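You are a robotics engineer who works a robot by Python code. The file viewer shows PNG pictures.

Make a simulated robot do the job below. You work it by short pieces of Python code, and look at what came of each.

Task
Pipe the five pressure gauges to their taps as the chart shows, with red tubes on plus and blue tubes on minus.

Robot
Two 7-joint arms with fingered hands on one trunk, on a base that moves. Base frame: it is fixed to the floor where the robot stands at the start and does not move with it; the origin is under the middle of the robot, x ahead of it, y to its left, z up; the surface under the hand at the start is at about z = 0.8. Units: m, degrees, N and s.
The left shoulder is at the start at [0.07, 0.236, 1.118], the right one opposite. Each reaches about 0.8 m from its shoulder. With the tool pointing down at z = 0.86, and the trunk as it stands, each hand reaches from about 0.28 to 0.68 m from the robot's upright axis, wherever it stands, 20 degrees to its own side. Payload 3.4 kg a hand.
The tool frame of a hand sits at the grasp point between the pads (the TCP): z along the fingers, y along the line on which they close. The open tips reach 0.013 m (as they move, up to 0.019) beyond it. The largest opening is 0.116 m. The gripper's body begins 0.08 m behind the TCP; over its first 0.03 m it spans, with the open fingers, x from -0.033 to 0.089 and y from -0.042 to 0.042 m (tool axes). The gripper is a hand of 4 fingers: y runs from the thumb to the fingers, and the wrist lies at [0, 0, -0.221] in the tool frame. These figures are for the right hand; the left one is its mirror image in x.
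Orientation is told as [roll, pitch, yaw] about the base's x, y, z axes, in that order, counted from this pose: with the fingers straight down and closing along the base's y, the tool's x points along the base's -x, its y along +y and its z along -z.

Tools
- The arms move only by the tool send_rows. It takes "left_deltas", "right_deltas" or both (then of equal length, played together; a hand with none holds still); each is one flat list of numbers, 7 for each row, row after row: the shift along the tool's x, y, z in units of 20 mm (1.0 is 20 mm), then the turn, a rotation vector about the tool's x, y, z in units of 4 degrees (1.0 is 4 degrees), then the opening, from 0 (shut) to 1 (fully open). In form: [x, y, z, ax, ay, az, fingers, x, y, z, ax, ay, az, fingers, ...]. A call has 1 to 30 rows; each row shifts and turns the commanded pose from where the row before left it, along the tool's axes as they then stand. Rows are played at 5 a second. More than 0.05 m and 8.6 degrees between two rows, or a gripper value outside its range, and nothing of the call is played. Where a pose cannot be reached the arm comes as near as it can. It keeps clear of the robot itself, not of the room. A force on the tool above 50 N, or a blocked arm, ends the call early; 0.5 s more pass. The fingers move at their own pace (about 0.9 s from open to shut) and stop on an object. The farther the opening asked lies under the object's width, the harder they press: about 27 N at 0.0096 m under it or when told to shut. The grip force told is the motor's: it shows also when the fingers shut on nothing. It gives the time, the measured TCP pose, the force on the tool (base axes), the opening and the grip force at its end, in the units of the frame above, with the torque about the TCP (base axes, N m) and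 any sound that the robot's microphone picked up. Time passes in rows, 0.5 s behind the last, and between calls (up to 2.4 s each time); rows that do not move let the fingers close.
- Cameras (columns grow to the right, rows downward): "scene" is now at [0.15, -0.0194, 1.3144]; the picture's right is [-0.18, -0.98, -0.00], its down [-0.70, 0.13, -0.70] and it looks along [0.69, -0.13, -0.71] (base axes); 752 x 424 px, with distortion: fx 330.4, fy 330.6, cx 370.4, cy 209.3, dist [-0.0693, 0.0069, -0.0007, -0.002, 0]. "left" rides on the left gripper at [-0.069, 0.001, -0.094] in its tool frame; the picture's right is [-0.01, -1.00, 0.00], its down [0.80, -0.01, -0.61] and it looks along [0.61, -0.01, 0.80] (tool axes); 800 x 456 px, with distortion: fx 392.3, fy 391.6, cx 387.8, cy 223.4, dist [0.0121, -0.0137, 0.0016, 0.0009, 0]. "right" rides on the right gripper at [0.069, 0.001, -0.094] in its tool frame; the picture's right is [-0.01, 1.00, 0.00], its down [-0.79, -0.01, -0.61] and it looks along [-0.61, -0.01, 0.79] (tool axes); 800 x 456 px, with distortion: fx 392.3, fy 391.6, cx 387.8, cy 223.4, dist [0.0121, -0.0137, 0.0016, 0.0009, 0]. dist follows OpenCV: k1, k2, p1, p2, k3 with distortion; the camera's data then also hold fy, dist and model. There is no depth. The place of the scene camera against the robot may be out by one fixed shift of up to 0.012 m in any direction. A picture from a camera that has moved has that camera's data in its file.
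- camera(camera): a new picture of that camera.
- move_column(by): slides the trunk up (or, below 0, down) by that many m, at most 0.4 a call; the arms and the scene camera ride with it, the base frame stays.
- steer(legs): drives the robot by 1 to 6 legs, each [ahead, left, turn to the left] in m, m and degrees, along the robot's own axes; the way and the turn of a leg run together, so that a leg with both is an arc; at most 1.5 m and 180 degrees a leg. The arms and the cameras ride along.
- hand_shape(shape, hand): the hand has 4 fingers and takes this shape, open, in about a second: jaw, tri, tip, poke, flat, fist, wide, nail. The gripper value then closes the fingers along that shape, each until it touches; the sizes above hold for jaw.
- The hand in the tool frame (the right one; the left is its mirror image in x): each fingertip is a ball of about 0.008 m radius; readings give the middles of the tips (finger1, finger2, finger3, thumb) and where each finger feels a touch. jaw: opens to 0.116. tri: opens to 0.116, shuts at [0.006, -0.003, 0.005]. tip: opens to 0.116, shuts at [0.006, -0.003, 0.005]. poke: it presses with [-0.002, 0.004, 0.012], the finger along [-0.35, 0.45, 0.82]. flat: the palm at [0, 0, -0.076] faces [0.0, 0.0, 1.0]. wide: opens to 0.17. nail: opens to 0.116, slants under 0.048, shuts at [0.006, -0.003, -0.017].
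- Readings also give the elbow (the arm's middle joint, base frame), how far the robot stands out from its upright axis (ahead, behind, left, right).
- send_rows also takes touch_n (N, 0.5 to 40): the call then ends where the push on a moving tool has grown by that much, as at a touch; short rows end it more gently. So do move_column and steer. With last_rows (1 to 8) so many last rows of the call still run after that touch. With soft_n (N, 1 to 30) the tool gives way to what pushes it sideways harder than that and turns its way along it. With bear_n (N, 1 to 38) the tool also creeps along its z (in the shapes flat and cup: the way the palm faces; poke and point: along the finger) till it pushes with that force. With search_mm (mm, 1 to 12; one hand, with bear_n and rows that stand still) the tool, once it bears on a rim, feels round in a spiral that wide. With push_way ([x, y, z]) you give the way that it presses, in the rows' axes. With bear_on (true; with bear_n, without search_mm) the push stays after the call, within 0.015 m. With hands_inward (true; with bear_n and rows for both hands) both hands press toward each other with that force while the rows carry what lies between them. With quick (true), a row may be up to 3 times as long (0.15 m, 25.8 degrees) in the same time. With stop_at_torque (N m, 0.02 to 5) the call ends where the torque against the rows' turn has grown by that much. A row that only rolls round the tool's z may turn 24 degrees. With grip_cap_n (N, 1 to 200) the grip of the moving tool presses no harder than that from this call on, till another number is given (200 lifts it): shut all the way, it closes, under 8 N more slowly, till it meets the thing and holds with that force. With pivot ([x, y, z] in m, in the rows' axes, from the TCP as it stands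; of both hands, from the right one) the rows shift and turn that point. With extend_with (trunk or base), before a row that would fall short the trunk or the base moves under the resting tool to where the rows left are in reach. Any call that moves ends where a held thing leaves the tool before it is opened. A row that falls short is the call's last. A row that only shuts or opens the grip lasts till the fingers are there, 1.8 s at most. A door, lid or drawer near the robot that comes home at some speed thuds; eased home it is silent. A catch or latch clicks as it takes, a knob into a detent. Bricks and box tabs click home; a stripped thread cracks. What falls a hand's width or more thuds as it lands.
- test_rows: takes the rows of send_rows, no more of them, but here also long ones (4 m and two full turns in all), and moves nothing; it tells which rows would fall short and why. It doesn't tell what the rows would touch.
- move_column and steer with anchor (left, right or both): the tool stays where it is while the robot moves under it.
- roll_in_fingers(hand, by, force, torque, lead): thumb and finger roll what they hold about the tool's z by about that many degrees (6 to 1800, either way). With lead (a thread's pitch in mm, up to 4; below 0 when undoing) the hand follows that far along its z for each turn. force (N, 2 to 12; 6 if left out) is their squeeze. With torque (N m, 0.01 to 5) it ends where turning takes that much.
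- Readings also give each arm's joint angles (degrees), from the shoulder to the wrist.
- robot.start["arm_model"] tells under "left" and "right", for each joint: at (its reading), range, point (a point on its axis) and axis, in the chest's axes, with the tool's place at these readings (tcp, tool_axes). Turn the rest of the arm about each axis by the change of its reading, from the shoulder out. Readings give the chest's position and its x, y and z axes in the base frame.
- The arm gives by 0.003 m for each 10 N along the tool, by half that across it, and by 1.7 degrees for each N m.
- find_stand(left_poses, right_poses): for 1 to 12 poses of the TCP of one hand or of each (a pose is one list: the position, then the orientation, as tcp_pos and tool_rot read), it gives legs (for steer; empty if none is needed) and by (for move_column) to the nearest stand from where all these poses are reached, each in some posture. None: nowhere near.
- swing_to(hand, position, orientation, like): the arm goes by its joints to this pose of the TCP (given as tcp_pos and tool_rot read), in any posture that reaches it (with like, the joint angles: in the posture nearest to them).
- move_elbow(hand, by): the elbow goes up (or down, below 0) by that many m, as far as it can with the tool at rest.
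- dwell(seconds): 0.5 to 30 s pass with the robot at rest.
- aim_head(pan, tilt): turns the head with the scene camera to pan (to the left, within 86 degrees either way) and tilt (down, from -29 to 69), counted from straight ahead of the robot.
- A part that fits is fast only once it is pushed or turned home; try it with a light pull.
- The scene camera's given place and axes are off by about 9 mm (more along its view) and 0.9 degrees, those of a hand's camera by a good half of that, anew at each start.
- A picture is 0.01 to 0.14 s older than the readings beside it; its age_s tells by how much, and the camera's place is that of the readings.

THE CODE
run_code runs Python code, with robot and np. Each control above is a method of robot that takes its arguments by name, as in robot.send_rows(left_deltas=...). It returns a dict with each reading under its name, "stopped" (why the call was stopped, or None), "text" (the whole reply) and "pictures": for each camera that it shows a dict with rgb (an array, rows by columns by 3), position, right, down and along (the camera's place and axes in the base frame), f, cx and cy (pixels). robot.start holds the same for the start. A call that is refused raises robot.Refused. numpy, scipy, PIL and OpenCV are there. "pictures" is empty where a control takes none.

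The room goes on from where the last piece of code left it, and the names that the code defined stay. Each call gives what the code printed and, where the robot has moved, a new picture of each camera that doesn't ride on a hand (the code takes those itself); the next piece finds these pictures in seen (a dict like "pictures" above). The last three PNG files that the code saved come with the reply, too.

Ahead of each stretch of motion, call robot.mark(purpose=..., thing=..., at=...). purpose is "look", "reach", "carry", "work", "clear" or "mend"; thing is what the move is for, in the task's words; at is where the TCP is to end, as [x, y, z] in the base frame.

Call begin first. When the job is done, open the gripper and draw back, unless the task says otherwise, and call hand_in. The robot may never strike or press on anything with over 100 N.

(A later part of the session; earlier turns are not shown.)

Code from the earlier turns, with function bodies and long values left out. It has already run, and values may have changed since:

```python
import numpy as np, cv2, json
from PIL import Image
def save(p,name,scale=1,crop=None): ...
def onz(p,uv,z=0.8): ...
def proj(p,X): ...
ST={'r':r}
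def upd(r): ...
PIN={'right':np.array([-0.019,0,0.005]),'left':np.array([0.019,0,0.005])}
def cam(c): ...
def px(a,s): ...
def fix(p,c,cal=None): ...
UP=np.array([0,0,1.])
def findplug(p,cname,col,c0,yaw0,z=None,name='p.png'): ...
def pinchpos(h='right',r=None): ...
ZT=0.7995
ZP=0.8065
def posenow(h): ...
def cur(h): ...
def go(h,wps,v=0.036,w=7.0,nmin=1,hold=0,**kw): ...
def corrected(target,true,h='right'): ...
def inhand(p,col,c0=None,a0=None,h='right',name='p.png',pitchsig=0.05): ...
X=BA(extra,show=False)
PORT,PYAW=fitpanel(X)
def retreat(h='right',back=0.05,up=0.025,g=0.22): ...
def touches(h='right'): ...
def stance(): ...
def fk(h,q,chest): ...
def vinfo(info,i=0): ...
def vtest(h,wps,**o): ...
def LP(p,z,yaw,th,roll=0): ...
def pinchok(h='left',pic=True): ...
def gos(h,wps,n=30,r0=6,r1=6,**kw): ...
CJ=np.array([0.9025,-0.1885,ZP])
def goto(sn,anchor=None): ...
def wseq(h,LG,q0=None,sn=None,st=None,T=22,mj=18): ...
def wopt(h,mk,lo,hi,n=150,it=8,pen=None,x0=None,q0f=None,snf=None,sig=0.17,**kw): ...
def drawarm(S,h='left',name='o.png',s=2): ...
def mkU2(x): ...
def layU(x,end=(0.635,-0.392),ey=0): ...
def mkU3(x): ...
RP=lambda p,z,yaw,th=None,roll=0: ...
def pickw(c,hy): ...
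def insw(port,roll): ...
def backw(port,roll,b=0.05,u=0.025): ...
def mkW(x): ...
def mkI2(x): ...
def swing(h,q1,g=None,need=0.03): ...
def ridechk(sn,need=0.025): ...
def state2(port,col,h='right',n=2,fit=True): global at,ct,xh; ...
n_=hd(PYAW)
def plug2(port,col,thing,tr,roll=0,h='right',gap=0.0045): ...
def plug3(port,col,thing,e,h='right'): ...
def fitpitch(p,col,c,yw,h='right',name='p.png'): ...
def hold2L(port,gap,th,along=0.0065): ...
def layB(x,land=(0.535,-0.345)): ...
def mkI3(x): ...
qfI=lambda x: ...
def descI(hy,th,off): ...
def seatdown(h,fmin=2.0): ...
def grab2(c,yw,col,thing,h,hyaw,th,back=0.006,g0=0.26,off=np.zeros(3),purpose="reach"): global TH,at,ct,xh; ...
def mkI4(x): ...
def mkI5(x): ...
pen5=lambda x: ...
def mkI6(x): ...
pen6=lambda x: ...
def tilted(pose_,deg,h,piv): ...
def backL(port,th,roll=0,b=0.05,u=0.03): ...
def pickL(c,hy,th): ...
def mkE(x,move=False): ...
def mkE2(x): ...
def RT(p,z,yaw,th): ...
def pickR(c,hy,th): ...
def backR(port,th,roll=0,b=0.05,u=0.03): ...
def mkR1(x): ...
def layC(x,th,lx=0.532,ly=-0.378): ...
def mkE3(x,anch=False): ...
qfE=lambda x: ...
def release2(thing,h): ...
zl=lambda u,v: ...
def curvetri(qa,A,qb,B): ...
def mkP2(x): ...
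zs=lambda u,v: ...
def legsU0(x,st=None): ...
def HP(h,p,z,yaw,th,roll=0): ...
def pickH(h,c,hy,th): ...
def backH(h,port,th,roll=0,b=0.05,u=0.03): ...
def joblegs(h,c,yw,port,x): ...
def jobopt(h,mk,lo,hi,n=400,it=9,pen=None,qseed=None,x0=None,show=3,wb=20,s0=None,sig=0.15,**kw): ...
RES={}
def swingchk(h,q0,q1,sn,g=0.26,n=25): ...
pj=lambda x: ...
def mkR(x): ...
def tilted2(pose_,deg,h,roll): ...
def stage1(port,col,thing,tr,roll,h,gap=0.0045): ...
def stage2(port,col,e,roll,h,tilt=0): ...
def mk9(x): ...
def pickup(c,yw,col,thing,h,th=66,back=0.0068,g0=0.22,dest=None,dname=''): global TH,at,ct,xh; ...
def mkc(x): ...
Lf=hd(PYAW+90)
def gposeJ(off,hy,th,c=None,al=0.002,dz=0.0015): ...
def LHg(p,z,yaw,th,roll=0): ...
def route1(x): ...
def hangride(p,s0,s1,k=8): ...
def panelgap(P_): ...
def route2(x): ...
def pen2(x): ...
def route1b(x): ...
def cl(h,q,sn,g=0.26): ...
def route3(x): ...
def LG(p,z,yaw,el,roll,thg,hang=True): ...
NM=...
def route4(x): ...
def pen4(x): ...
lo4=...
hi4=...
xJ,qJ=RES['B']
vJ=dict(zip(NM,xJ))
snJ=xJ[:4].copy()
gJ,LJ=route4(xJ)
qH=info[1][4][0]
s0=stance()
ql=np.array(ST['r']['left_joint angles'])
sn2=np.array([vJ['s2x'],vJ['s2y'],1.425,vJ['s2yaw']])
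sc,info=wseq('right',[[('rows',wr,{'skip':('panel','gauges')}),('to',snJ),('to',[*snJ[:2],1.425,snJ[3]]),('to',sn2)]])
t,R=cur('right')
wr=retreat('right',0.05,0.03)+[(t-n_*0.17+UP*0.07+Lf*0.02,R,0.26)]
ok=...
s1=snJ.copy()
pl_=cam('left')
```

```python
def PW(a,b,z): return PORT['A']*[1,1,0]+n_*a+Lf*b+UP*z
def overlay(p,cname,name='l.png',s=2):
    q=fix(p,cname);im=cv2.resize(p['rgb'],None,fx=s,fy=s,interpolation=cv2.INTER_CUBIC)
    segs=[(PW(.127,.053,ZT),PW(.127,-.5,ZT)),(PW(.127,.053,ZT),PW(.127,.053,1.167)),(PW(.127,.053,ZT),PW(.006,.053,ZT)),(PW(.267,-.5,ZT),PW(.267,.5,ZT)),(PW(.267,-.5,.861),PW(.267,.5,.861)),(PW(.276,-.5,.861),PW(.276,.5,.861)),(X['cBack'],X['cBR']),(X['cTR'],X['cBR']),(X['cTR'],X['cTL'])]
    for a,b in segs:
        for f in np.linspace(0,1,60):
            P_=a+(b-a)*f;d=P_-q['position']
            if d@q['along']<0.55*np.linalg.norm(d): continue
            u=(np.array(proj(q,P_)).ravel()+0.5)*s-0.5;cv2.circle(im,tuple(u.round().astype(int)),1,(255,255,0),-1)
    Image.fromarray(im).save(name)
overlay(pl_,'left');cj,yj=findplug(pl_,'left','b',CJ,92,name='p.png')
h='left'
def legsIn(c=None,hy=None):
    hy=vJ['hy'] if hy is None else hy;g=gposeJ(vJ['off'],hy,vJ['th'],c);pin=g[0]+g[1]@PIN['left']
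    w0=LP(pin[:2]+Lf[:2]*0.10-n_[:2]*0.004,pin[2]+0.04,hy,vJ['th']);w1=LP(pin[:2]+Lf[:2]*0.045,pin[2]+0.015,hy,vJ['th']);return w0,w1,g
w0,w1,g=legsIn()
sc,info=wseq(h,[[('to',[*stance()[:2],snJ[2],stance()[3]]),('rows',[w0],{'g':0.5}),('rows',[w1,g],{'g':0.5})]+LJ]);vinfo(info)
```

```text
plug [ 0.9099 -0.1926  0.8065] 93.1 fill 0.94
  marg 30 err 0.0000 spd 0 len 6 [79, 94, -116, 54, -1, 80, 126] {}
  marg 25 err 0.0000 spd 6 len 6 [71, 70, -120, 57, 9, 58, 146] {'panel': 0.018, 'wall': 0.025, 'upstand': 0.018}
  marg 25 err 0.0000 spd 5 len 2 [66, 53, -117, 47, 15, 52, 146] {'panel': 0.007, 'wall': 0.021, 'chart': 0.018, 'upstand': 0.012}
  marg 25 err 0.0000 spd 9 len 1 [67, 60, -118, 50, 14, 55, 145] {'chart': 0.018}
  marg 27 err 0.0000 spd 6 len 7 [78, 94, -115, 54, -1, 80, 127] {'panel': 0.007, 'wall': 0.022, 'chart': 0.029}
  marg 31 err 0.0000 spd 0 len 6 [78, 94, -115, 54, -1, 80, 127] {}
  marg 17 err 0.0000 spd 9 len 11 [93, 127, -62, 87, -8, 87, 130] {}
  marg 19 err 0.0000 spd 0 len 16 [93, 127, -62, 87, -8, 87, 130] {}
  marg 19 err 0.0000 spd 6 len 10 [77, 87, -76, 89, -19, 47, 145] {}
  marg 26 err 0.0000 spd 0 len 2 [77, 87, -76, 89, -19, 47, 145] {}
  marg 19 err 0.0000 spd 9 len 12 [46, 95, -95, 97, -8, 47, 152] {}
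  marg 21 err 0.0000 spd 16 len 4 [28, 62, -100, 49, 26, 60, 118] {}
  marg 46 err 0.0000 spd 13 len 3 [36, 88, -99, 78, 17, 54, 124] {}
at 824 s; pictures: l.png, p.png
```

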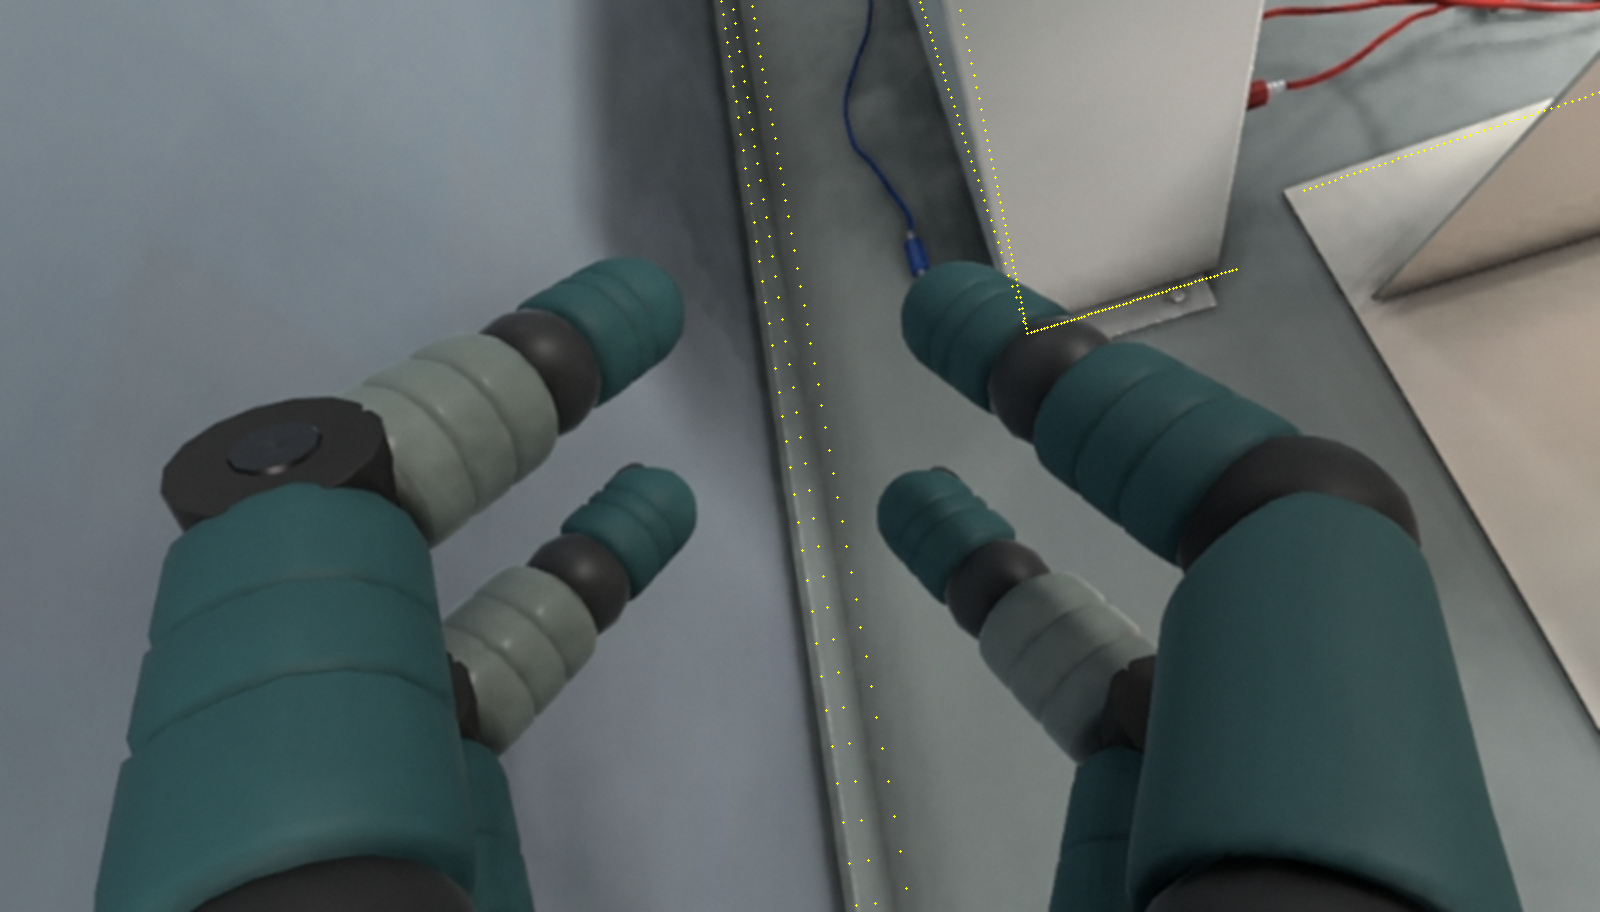

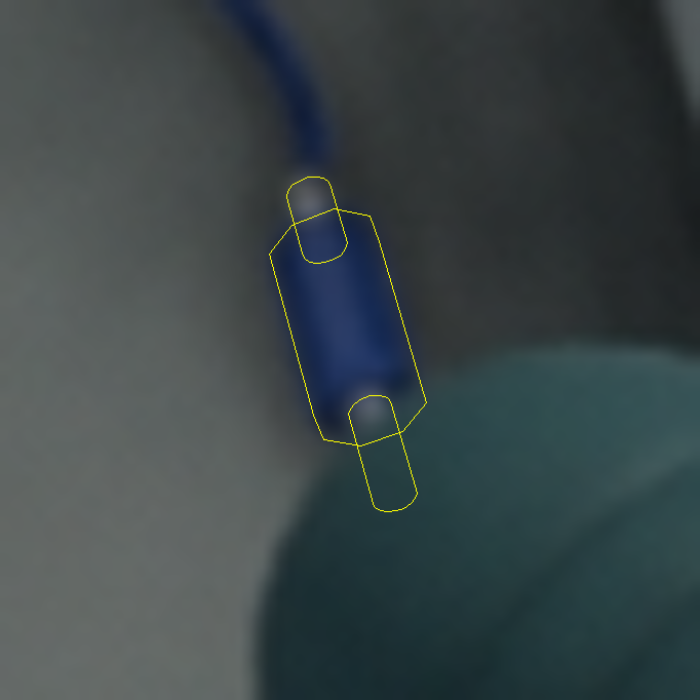

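```python
robot.mark(purpose="reach",thing="blue tube behind the panel",at=[float(v) for v in g[0]])
s=stance();goto([s[0],s[1],snJ[2],s[3]])
w0=LP(CJ[:2]+0.014*n_[:2]+Lf[:2]*0.115,ZP+0.045,vJ['hy'],vJ['th'])
if vtest(h,[w0],g=0.52,need=0.012):
    go(h,[(w0[0],w0[1],0.52)],v=0.02,w=4)
    ps=[cam(h) for i in range(4)];pl_=dict(ps[-1]);pl_['rgb']=np.mean([q['rgb'] for q in ps],0).round().astype(np.uint8)
    overlay(pl_,'left');cj,yj=findplug(pl_,'left','b',CJ,92,name='p.png');print(pinchpos(h),posenow(h)[0],cl(h,ST['r']['left_joint angles'],stance(),0.52))
```

```text
column None 2.800000000000068
stance [  0.251  -0.148   1.228 -36.7  ]
  marg 25 err 0.0000 spd 5 len 5 [69, 71, -118, 56, 8, 60, 146] {'panel': 0.023, 'wall': 0.027, 'upstand': 0.022}
7 ['every row is in reach']
left t 830.1 p [0.909, -0.0786, 0.8702] rot [0.1, -59.7, -89.9] F [-1.6, -0.2, -0.1] w 0.0602 gf 0.1 q [68.2, 73.1, -114.9, 58.4, 7.0, 59.8, 146.5] stop None []
plug [ 0.9093 -0.1929  0.8065] 92.8 fill 0.88
[ 0.909  -0.0733  0.8513] [ 0.9131 -0.078   0.8709] ({'panel': 0.022, 'wall': 0.031, 'chart': 0.04, 'upstand': 0.026}, array([0.674, 0.15 , 1.177]))
at 830 s; pictures: scene, l.png, p.png
```

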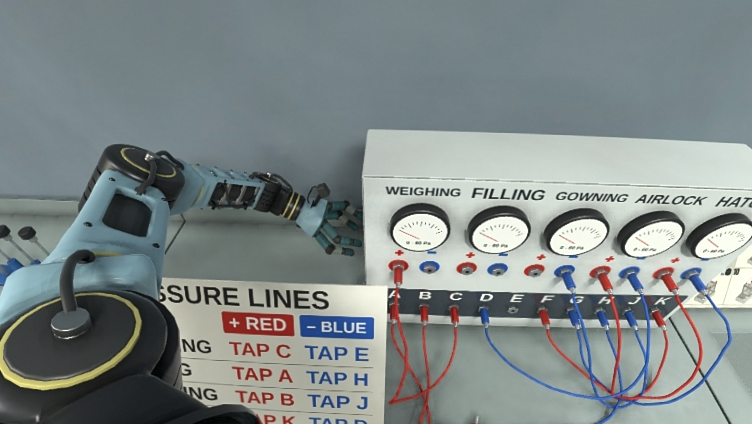

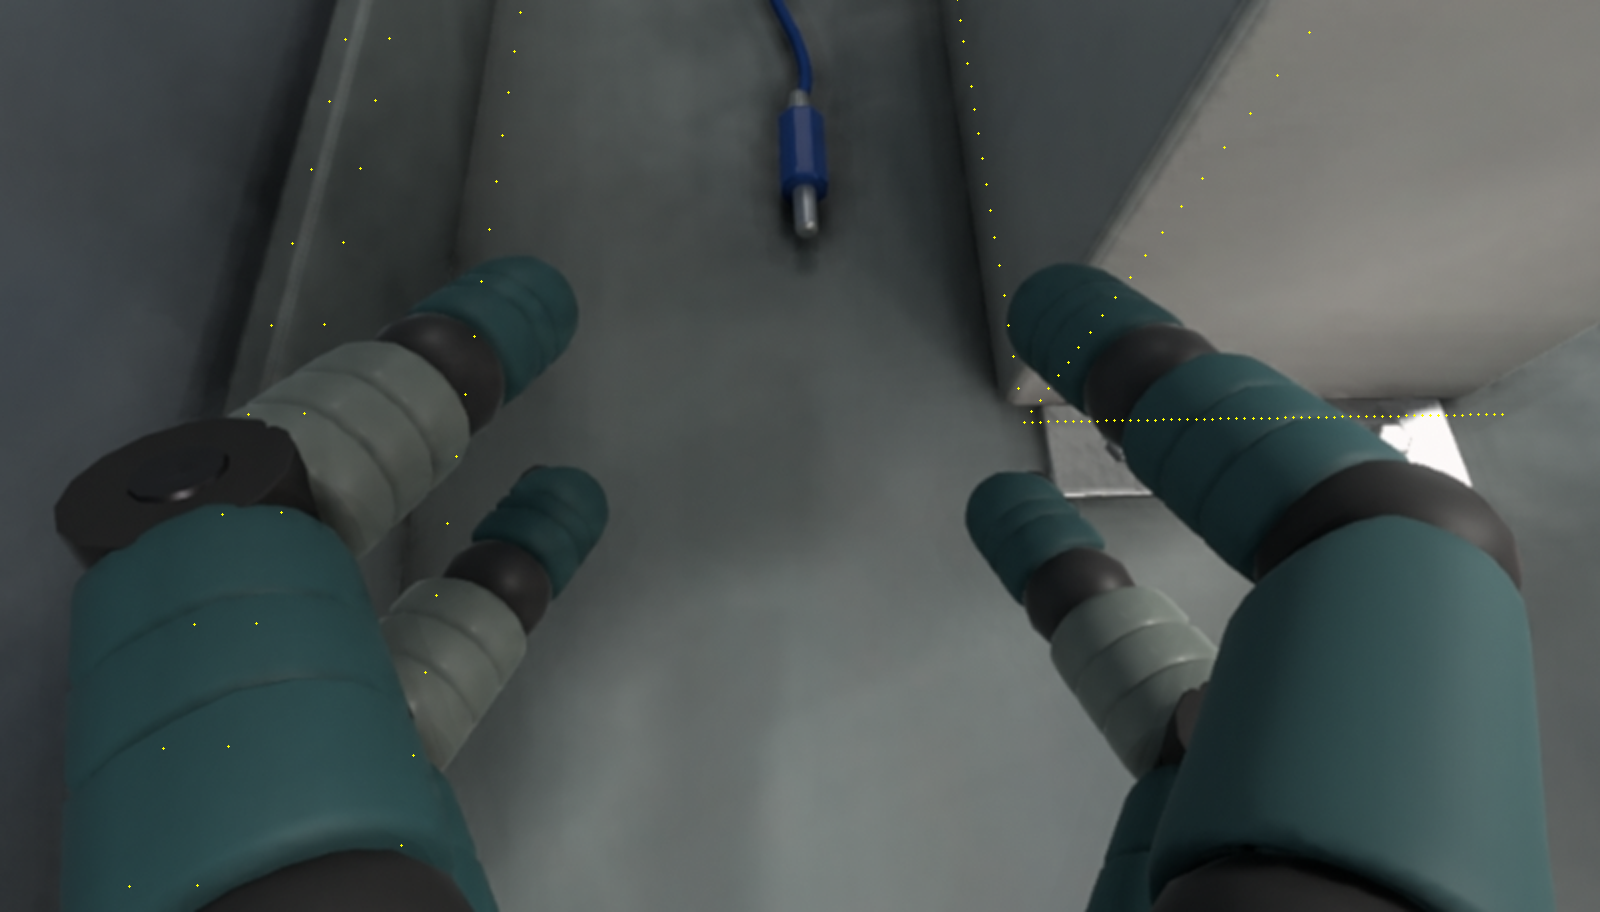

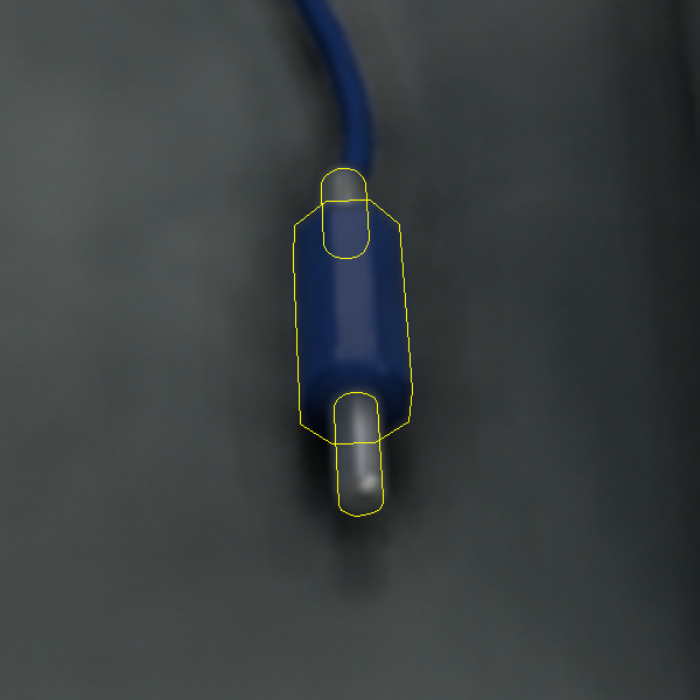

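```python
q=fix(pl_,'left');tr=posenow(h);pin0=tr[0]+tr[1]@PIN[h]
loc=lambda P_:((P_-pin0)@n_,(P_-pin0)@Lf)
for nm,u in (('panel corner',(1006,402)),('panel far',(944,0)),('upstand far',(499,0)),('upstand mid',(458,240)),('upstand near',(404,570))):
    print(nm,np.round(loc(onz(q,px(u,2),ZT)),4))
print('plug',np.round(loc(cj),4),'hand z',pin0[2],'tool z',tr[1][:,2],'y',tr[1][:,1])
save(np.clip(pl_['rgb'].astype(float)*2.2,0,255).astype(np.uint8),'z.png',4,(150,0,560,300))
print(np.array(ST['r']['left_fingertips']))
```

```text
panel corner [-0.0577 -0.0459]
panel far [-0.0572 -0.1899]
upstand far [ 0.0858 -0.1922]
upstand mid [ 0.0866 -0.0984]
upstand near [ 0.0869 -0.006 ]
plug [-0.0086 -0.1199] hand z 0.8519908967020187 tool z [ 0.0037 -0.8625 -0.5061] y [1.     0.0039 0.0007]
[[-0.0189  0.0384  0.0052]
 [ 0.0188  0.0381  0.0048]
 [ 0.0198 -0.0379  0.0048]
 [-0.0194 -0.0382  0.0055]]
at 830 s; pictures: z.png
```

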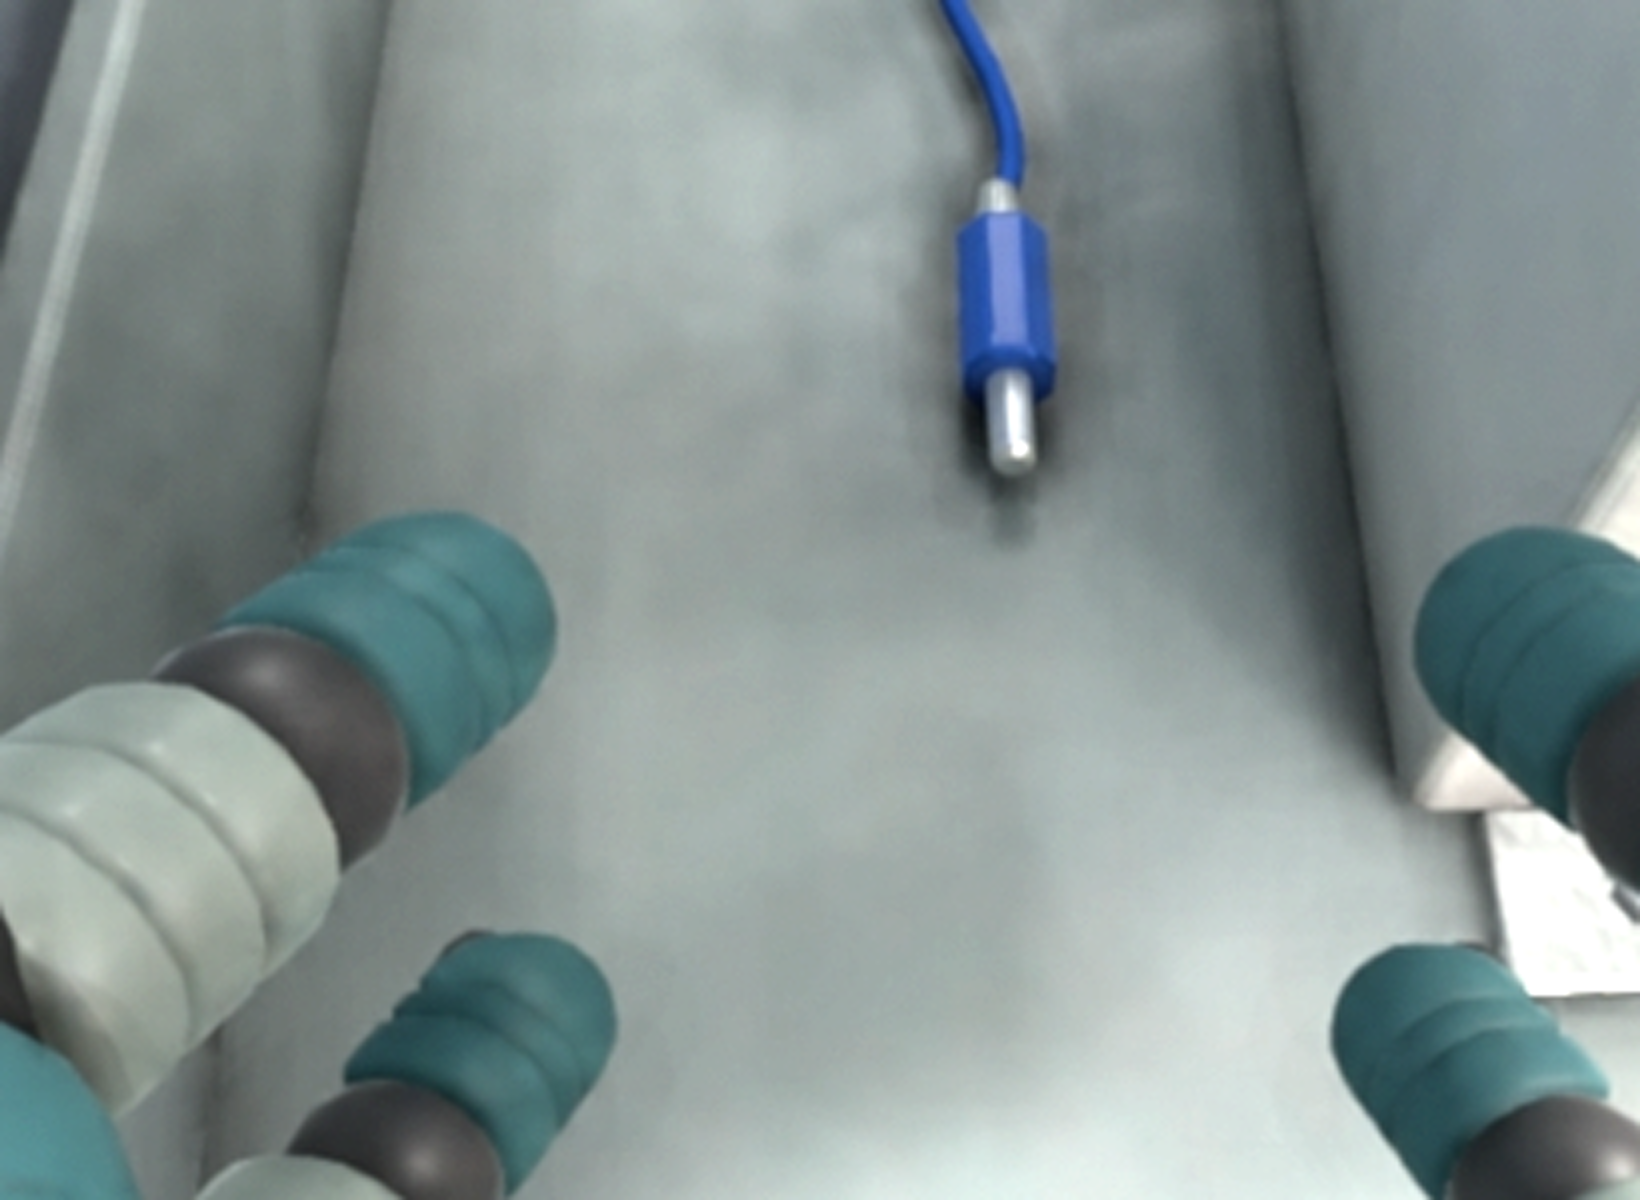

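```python
TH=vJ['th'];hyJ=-89.0
def pj(c,off,al,z): return LP(c[:2]+off*n_[:2]+al*Lf[:2],z,hyJ,TH)
wa=corrected(pj(cj,0.0195,0.075,ZP+0.03),tr,h);wb_=corrected(pj(cj,0.0195,0.018,ZP+0.014),tr,h)
if vtest(h,[wa,wb_],g=0.52,need=0.003):
    go(h,[wa,wb_],v=0.006,w=3,touch_n=4)
    ps=[cam(h) for i in range(4)];pl_=dict(ps[-1]);pl_['rgb']=np.mean([q['rgb'] for q in ps],0).round().astype(np.uint8)
    cj,yj=findplug(pl_,'left','b',cj,92,name='p.png');save(np.clip(pl_['rgb'].astype(float)*1.8,0,255).astype(np.uint8),'l.png',2)
    tr=posenow(h);pin0=tr[0]+tr[1]@PIN[h];print('plug',np.round(loc(cj),4),pin0,cl(h,ST['r']['left_joint angles'],stance(),0.52))
```

```text
marg 22 err 0.0000 spd 5 len 3 [65, 56, -113, 48, 11, 52, 149] {'panel': 0.011, 'wall': 0.016, 'chart': 0.021, 'upstand': 0.007}
5 ['every row is in reach']
left t 835.0 p [0.9218, -0.1785, 0.8394] rot [0.1, -59.8, -89.3] F [-0.1, 0.7, 0.5] w 0.0602 gf 0.0 q [68.7, 58.1, -118.3, 52.5, 14.6, 51.7, 146.8] stop None []
plug [ 0.9081 -0.194   0.8065] 92.6 fill 0.93
plug [-0.0175 -0.0192] [ 0.9248 -0.1741  0.8195] ({'panel': 0.006, 'table': 0.054, 'wall': 0.023, 'chart': 0.028, 'upstand': 0.014}, array([0.699, 0.087, 1.152]))
at 835 s; pictures: scene, p.png, l.png
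```

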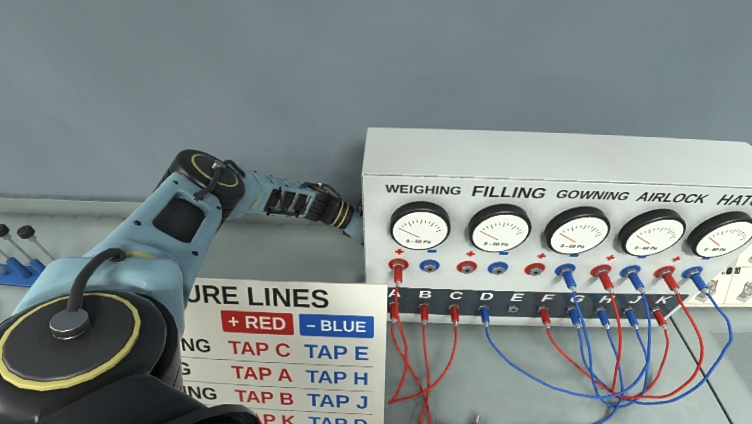

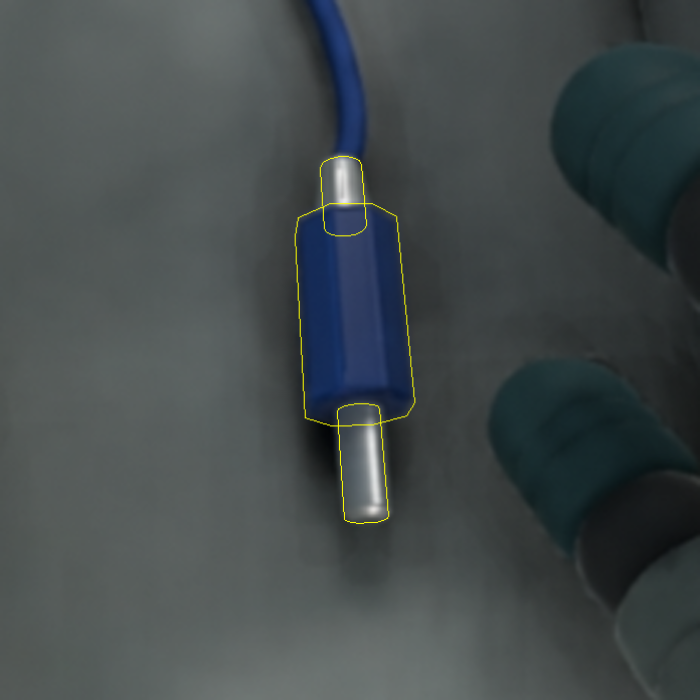

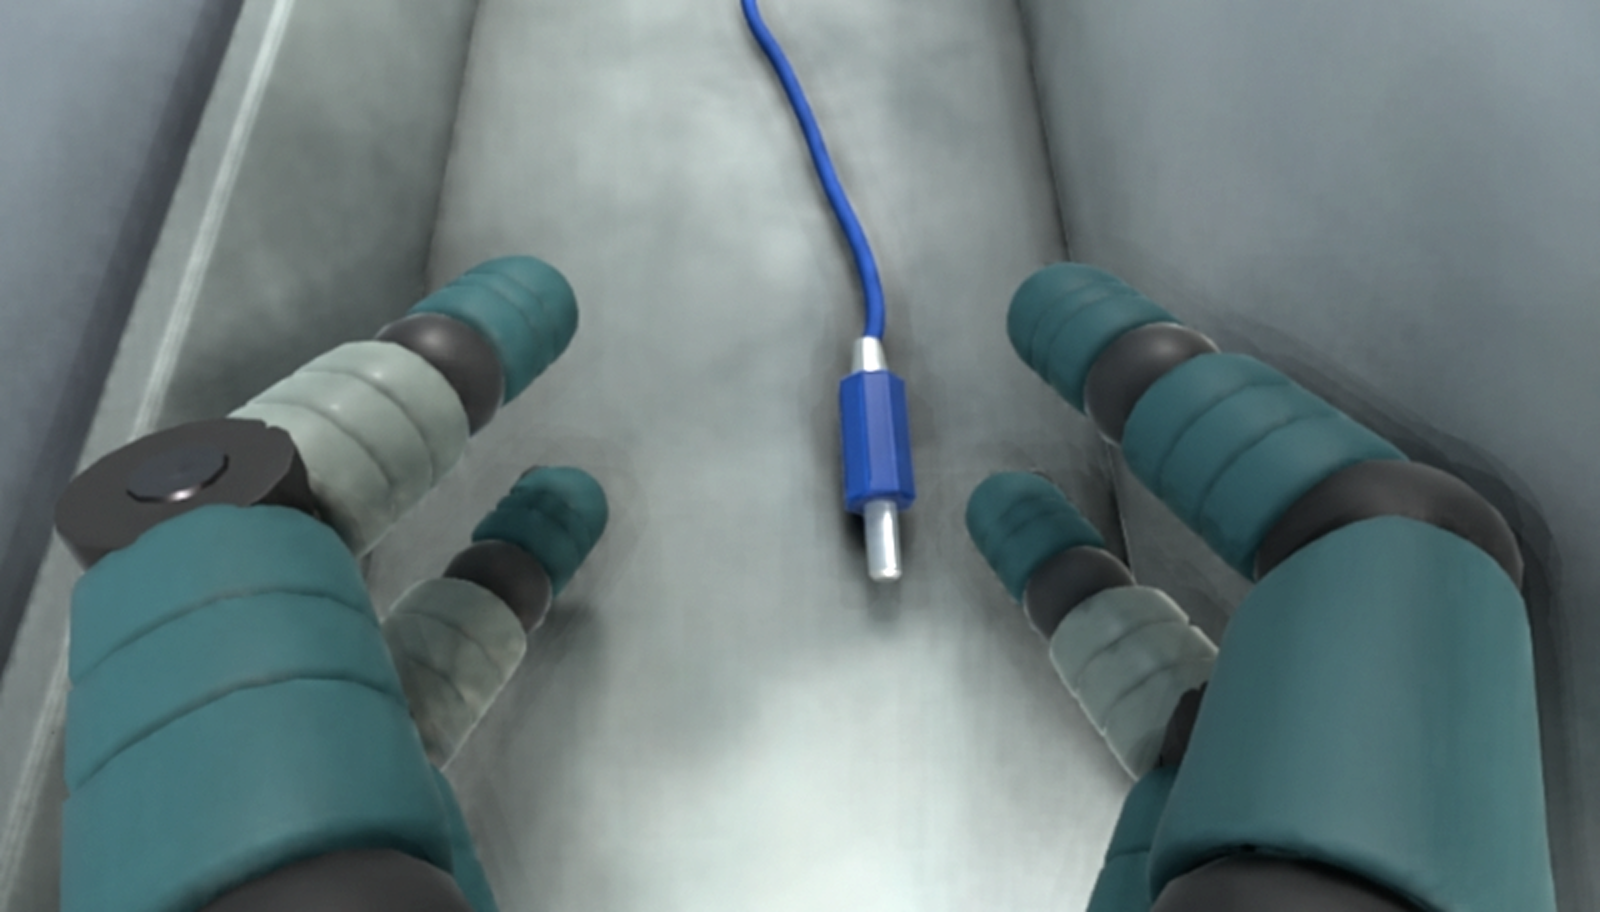

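```python
fp=lambda z:corrected(pj(cj,0.0175,-0.001,ZP+0.0015+z),tr,h)
r=go(h,[fp(0.004),fp(-0.005)],v=0.0035,w=4,touch_n=3);print(pinchpos(h),touches(h))
if r['stopped'] and pinchpos(h)[2]<ZP+0.0055:
    t,R=cur(h);go(h,[(t+UP*0.0015,R,0.48),(t+UP*0.002,R,0.17)],nmin=7,hold=1)
ps=[cam(h) for i in range(4)];pl_=dict(ps[-1]);pl_['rgb']=np.mean([q['rgb'] for q in ps],0).round().astype(np.uint8)
tr=posenow(h);pin0=tr[0]+tr[1]@PIN[h];cj,yj=findplug(pl_,'left','b',pin0-n_*0.003,92,name='p.png');save(np.clip(pl_['rgb'].astype(float)*1.8,0,255).astype(np.uint8),'l.png',2)
print('plug',np.round(loc(cj),4),pin0)
```

```text
left t 837.6 p [0.9227, -0.1991, 0.8268] rot [-0.1, -59.7, -88.5] F [0.0, 0.3, 0.2] w 0.0603 gf 0.0 q [66.6, 54.2, -117.0, 49.4, 15.8, 50.5, 146.8] stop stopped in row 10 (left hand): the force on the tool changed by as much as was asked; the commanded pose now lies on the row's line, as far along as the tool got ['left_touch: [-, [0.023, 0.0418, 0.0133], [0.0233, -0.0421, 0.0131], -]', "stopped in row 10 (left hand): the force on the tool changed by as much as was asked; the commanded pose now lies on the row's line, as far along as the tool got"]
[ 0.9226 -0.1938  0.8079] [None, [0.023, 0.0418, 0.0133], [0.0233, -0.0421, 0.0131], None]
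left t 840.3 p [0.9242, -0.1995, 0.8276] rot [0.0, -59.7, -88.7] F [0.5, 0.6, 0.6] w 0.0177 gf 0.0 q [66.8, 54.2, -117.0, 49.3, 15.6, 50.6, 147.0] stop None []
plug [ 0.9279 -0.1921  0.8065] 86.4 fill 0.95
plug [0.0003 0.0025] [ 0.9278 -0.1946  0.8092]
at 840 s; pictures: scene, p.png, l.png
```

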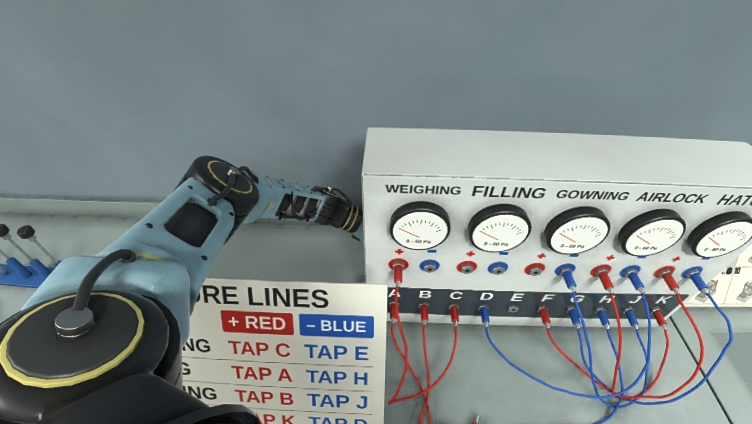

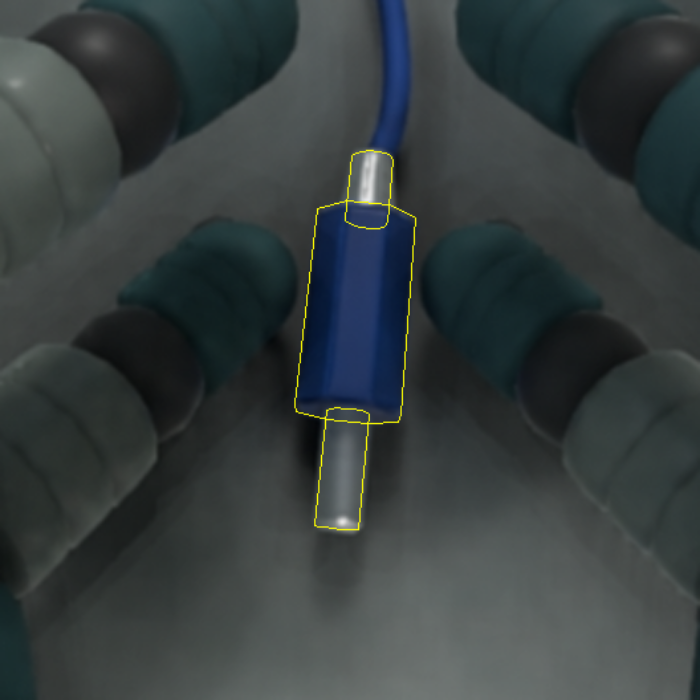

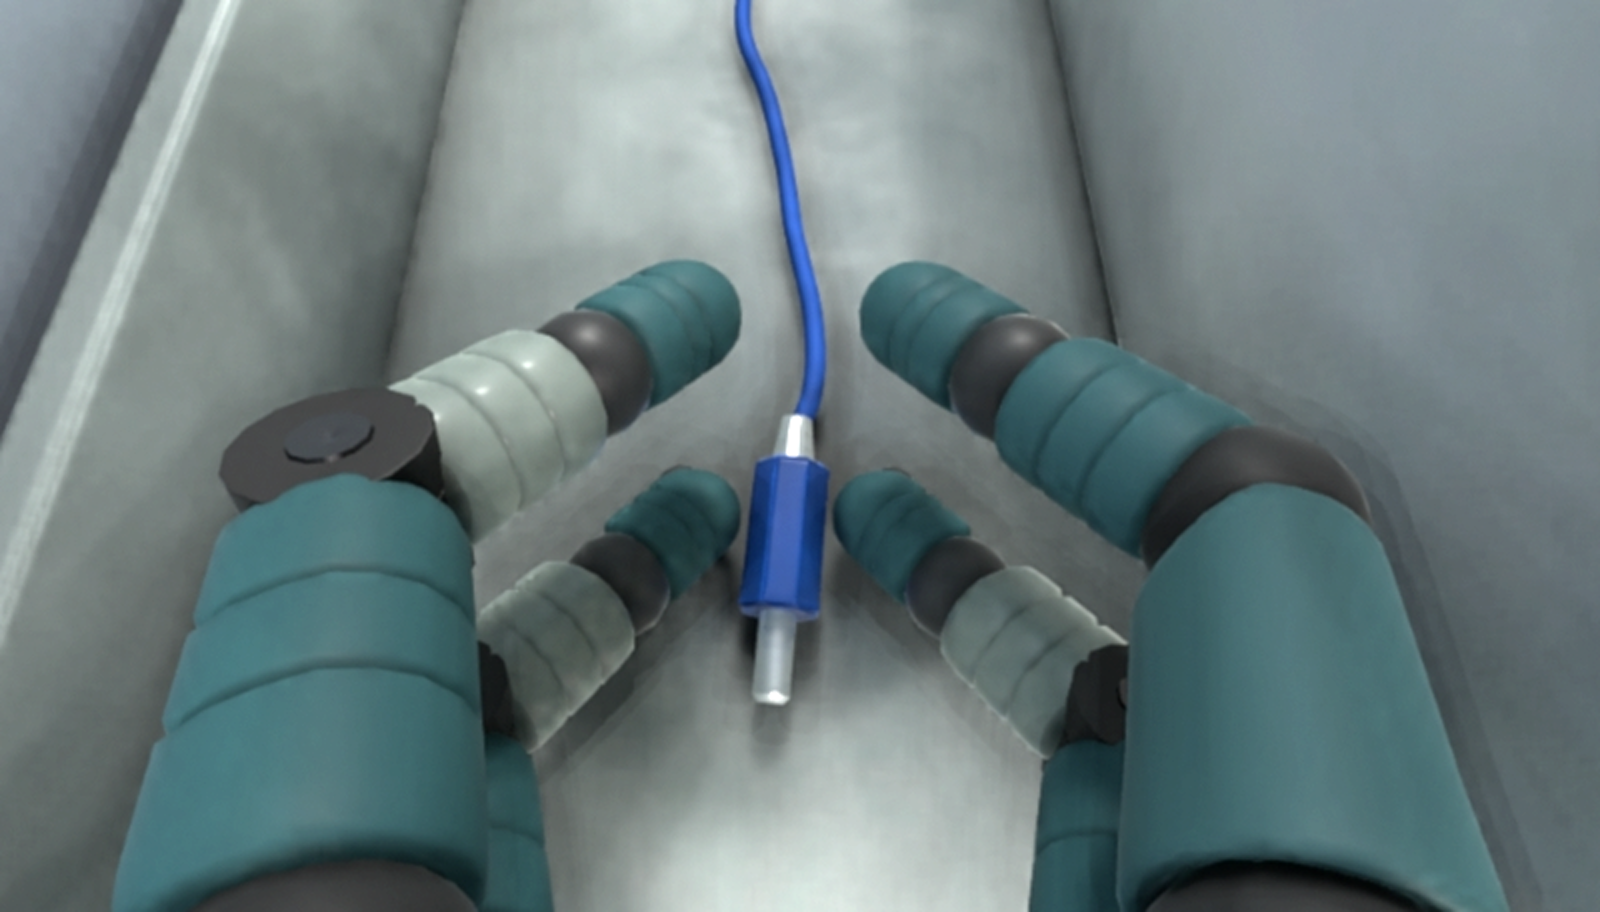

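```python
xJ[:4]=stance();xJ[4]=-88.8;xJ[5]=59.7
lo5=np.array(lo4);hi5=np.array(hi4)
for i in range(7): lo5[i]=xJ[i]-1e-5;hi5[i]=xJ[i]+1e-5
hi5[22]=0.535;lo5[13]=0.76
def route5(x):
    g,L=route4(x);v=dict(zip(NM,x));th=v['th']
    wm=LG((0.85,0.045),1.33,*(0.55*np.array([v['w2yaw'],v['w2el'],v['w2roll']])+0.45*np.array([v['w3yaw'],v['w3el'],v['w3roll']])),th)
    L[3]=('rows',[wm]+L[3][1],L[3][2]);L[0]=('rows',L[0][1][1:],{'g':0,'skip':('upstand','panel','wall')});L[1][2]['g']=0;return L
xJ2=wopt(h,route5,lo5,hi5,n=160,it=9,x0=np.clip(xJ,lo5,hi5),pen=pen4,mj=20,T=14,sig=0.1)
vJ=dict(zip(NM,xJ2));LJ=route5(xJ2);print({k:round(float(v),3) for k,v in vJ.items()})
sn2=np.array([vJ['s2x'],vJ['s2y'],1.425,vJ['s2yaw']]);print(hangride((vJ['w3x'],vJ['w3y']),stance()*[1,1,0,1],sn2*[1,1,0,1]).round(3))
```

```text
score -18.4 x [0.252, -0.149, 1.225, -36.7, -88.8, 59.7, 0.02, 0.908, 0.108, 0.985, -102.665, -0.734, 21.158, 0.765, 0.04, -113.203, 8.0, 74.233, -0.014, -0.386, -38.0, 1.375, 0.527, -0.621, -124.446, 6.825, 43.919, -104.818, -0.575, 2.505, -93.178, 0.439, -0.364]
  marg 25 err 0.0000 spd 4 len 1 [66, 60, -117, 51, 14, 54, 145] {'chart': 0.021}
  marg 23 err 0.0000 spd 7 len 8 [83, 90, -114, 44, -8, 91, 130] {'panel': 0.014, 'wall': 0.026, 'chart': 0.032}
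  marg 23 err 0.0000 spd 0 len 6 [83, 90, -114, 44, -8, 91, 130] {'wall': 0.031}
  marg 22 err 0.0000 spd 9 len 10 [103, 120, -65, 83, -13, 90, 141] {}
  marg 24 err 0.0000 spd 0 len 12 [103, 120, -65, 83, -13, 90, 141] {}
  marg 24 err 0.0000 spd 6 len 13 [88, 73, -90, 95, -20, 45, 147] {}
  marg 24 err 0.0000 spd 0 len 1 [88, 73, -90, 95, -20, 45, 147] {}
  marg 23 err 0.0000 spd 6 len 11 [53, 86, -108, 110, 1, 27, 127] {}
  marg 36 err 0.0000 spd 12 len 4 [30, 58, -105, 66, 35, 45, 103] {}
  marg 40 err 0.0000 spd 11 len 3 [40, 84, -106, 96, 25, 37, 110] {}
{'sx': 0.252, 'sy': -0.149, 'sz': 1.225, 'syaw': -36.7, 'hy': -88.8, 'th': 59.7, 'off': 0.02, 'w2x': 0.908, 'w2y': 0.108, 'w2z': 0.985, 'w2yaw': -102.665, 'w2el': -0.734, 'w2roll': 21.158, 'w3x': 0.765, 'w3y': 0.04, 'w3yaw': -113.203, 'w3el': 8.0, 'w3roll': 74.233, 's2x': -0.014, 's2y': -0.386, 's2yaw': -38.0, 'z2': 1.375, 'P1x': 0.527, 'P1y': -0.621, 'ya': -124.446, 'ea': 6.825, 'ra': 43.919, 'yb': -104.818, 'eb': -0.575, 'rb': 2.505, 'ye': -93.178, 'cex': 0.439, 'cey': -0.364}
[[ 0.765  0.04 ]
 [ 0.728  0.004]
 [ 0.69  -0.031]
 [ 0.653 -0.067]
 [ 0.615 -0.103]
 [ 0.578 -0.138]
 [ 0.54  -0.174]
 [ 0.503 -0.209]]
at 840 s; pictures: none, as the robot has not moved
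```

```python
def inhandB(p,x0):
    global TH
    return inhand(p,'b',x0,h='left')
t,R=cur(h);r=go(h,[(t-UP*0.003+Lf*0.0005,R)],v=0.002,hold=1);print(touches(h))
if seatdown(h):
    t,R=cur(h);go(h,[(t,R,0.17),(t,R,0)],nmin=2,hold=2);print(pinchpos(h));ok=pinchok(h,False)
    p=cam(h);ct,at,xh=inhand(p,'b',[0.002,0,180,0.0,-0.0007],h=h)
    if ok:
        robot.mark(purpose="carry",thing="blue tube from behind the panel to the front of the bench",at=[0.44,-0.36,0.83])
        t,R=cur(h);go(h,[(t+UP*0.008+Lf*0.008,R),(t+UP*0.018+Lf*0.045,R)],v=0.012)
        p=cam(h);ct,at,xh=inhand(p,'b',xh,h=h);print(pinchok(h,False));save(np.clip(p['rgb'].astype(float)*1.6,0,255).astype(np.uint8),'l.png',1.5)
```

```text
left t 841.2 p [0.9224, -0.1992, 0.8277] rot [0.3, -59.7, -89.0] F [0.1, -1.7, 3.3] w 0.0185 gf 0.1 q [66.3, 54.0, -116.7, 49.0, 15.9, 50.6, 146.6] stop None ['left_touch: [-, [0.0231, 0.0204, 0.0142], [0.0236, -0.0202, 0.0132], -]']
[None, [0.0231, 0.0204, 0.0142], [0.0236, -0.0202, 0.0132], None]
left t 842.9 p [0.9209, -0.1999, 0.8273] rot [-0.4, -59.8, -88.5] F [-1.6, -0.4, 4.4] w 0.0024 gf 26.8 q [66.3, 53.8, -116.9, 48.8, 15.8, 50.9, 147.0] stop None ['left_touch: [-, [0.0188, 0.0056, 0.0042], [0.0186, -0.0087, 0.0059], -]']
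[ 0.9207 -0.1947  0.8084]
pinch width 0.0214 contact offset mm [ 0.3 -0.8  0.2]
in hand: along,lat,yaw,pitch,up [  0.0033  -0.0009 179.2001  -0.0007  -0.0007] fill 0.93
left t 844.6 p [0.9191, -0.1545, 0.8418] rot [0.1, -59.7, -88.7] F [-0.3, 0.2, -1.2] w 0.0024 gf 27.1 q [68.5, 62.0, -117.6, 54.6, 13.4, 52.8, 146.3] stop None ['left_touch: [-, [0.0189, 0.0056, 0.0039], [0.0177, -0.0084, 0.0048], -]']
in hand: along,lat,yaw,pitch,up [  0.0034  -0.001  179.1747  -0.0038  -0.0007] fill 0.92
pinch width 0.0214 contact offset mm [-0.1 -0.6 -0.5]
True
at 845 s; pictures: scene, p.png, l.png
```

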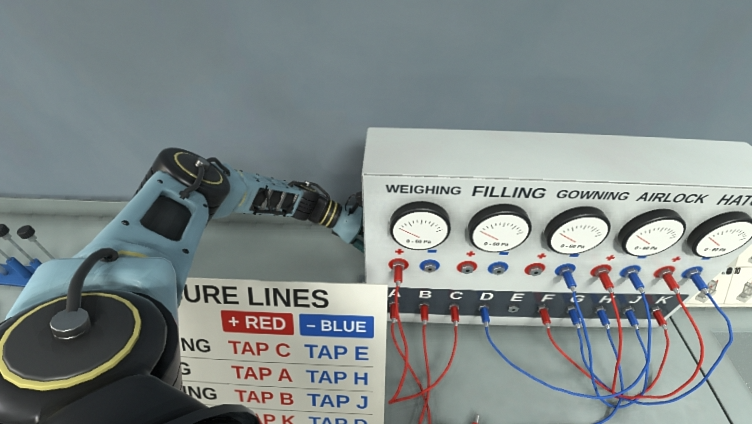

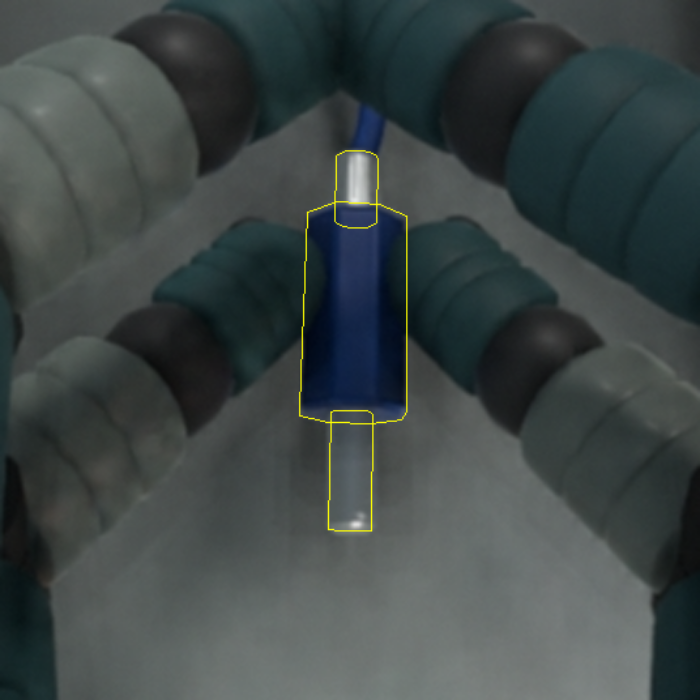

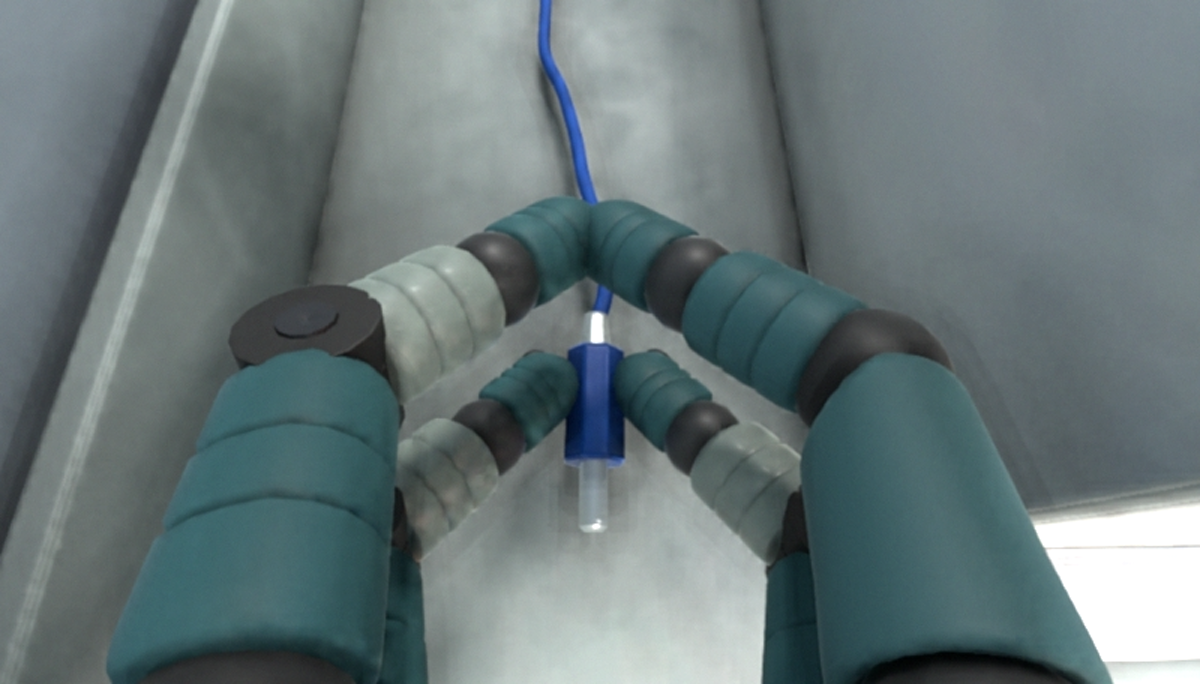

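```python
t,R=cur(h);w=[(t+Lf*0.06+UP*0.03-n_*0.003,R),LJ[1][1][0]]
if vtest(h,w,g=0,need=0.002):
    gos(h,w,n=18,r0=4,r1=4)
    p=cam(h);ct,at,xh=inhand(p,'b',xh,h=h,name=None);ok=pinchok(h,False);save(p,'l0.png',1.2)
    if ok:
        s=stance();goto([s[0],s[1],1.425,s[3]])
        p=cam(h);ct,at,xh=inhand(p,'b',xh,h=h);print(pinchok(h,False),pinchpos(h));save(p,'l.png',1.5)
```

```text
marg 24 err 0.0000 spd 6 len 8 [83, 90, -114, 45, -8, 90, 130] {'panel': 0.015, 'wall': 0.024, 'chart': 0.034, 'upstand': 0.015}
10 ['every row is in reach']
left t 848.6 p [0.8982, 0.1049, 1.0018] rot [36.6, -52.9, -133.7] F [-0.7, -0.6, -0.7] w 0.0024 gf 26.9 q [80.0, 91.9, -110.0, 47.0, -9.7, 90.5, 130.9] stop None ['left_touch: [-, [0.0185, 0.0041, 0.0048], [0.0178, -0.0079, 0.0043], -]']
in hand: along,lat,yaw,pitch,up [  0.0033  -0.001  180.1868  -0.0079  -0.0007] fill 0.9
pinch width 0.0214 contact offset mm [-0.3 -1.1 -0.3]
column None 3.6000000000000227
stance [  0.252  -0.148   1.426 -36.7  ]
in hand: along,lat,yaw,pitch,up [  0.0033  -0.0011 180.8743  -0.0113  -0.0007] fill 0.91
pinch width 0.0214 contact offset mm [ 0.3 -0.7 -0.1]
True [0.9058 0.1086 1.1863]
at 853 s; pictures: scene, l0.png, p.png, l.png
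```

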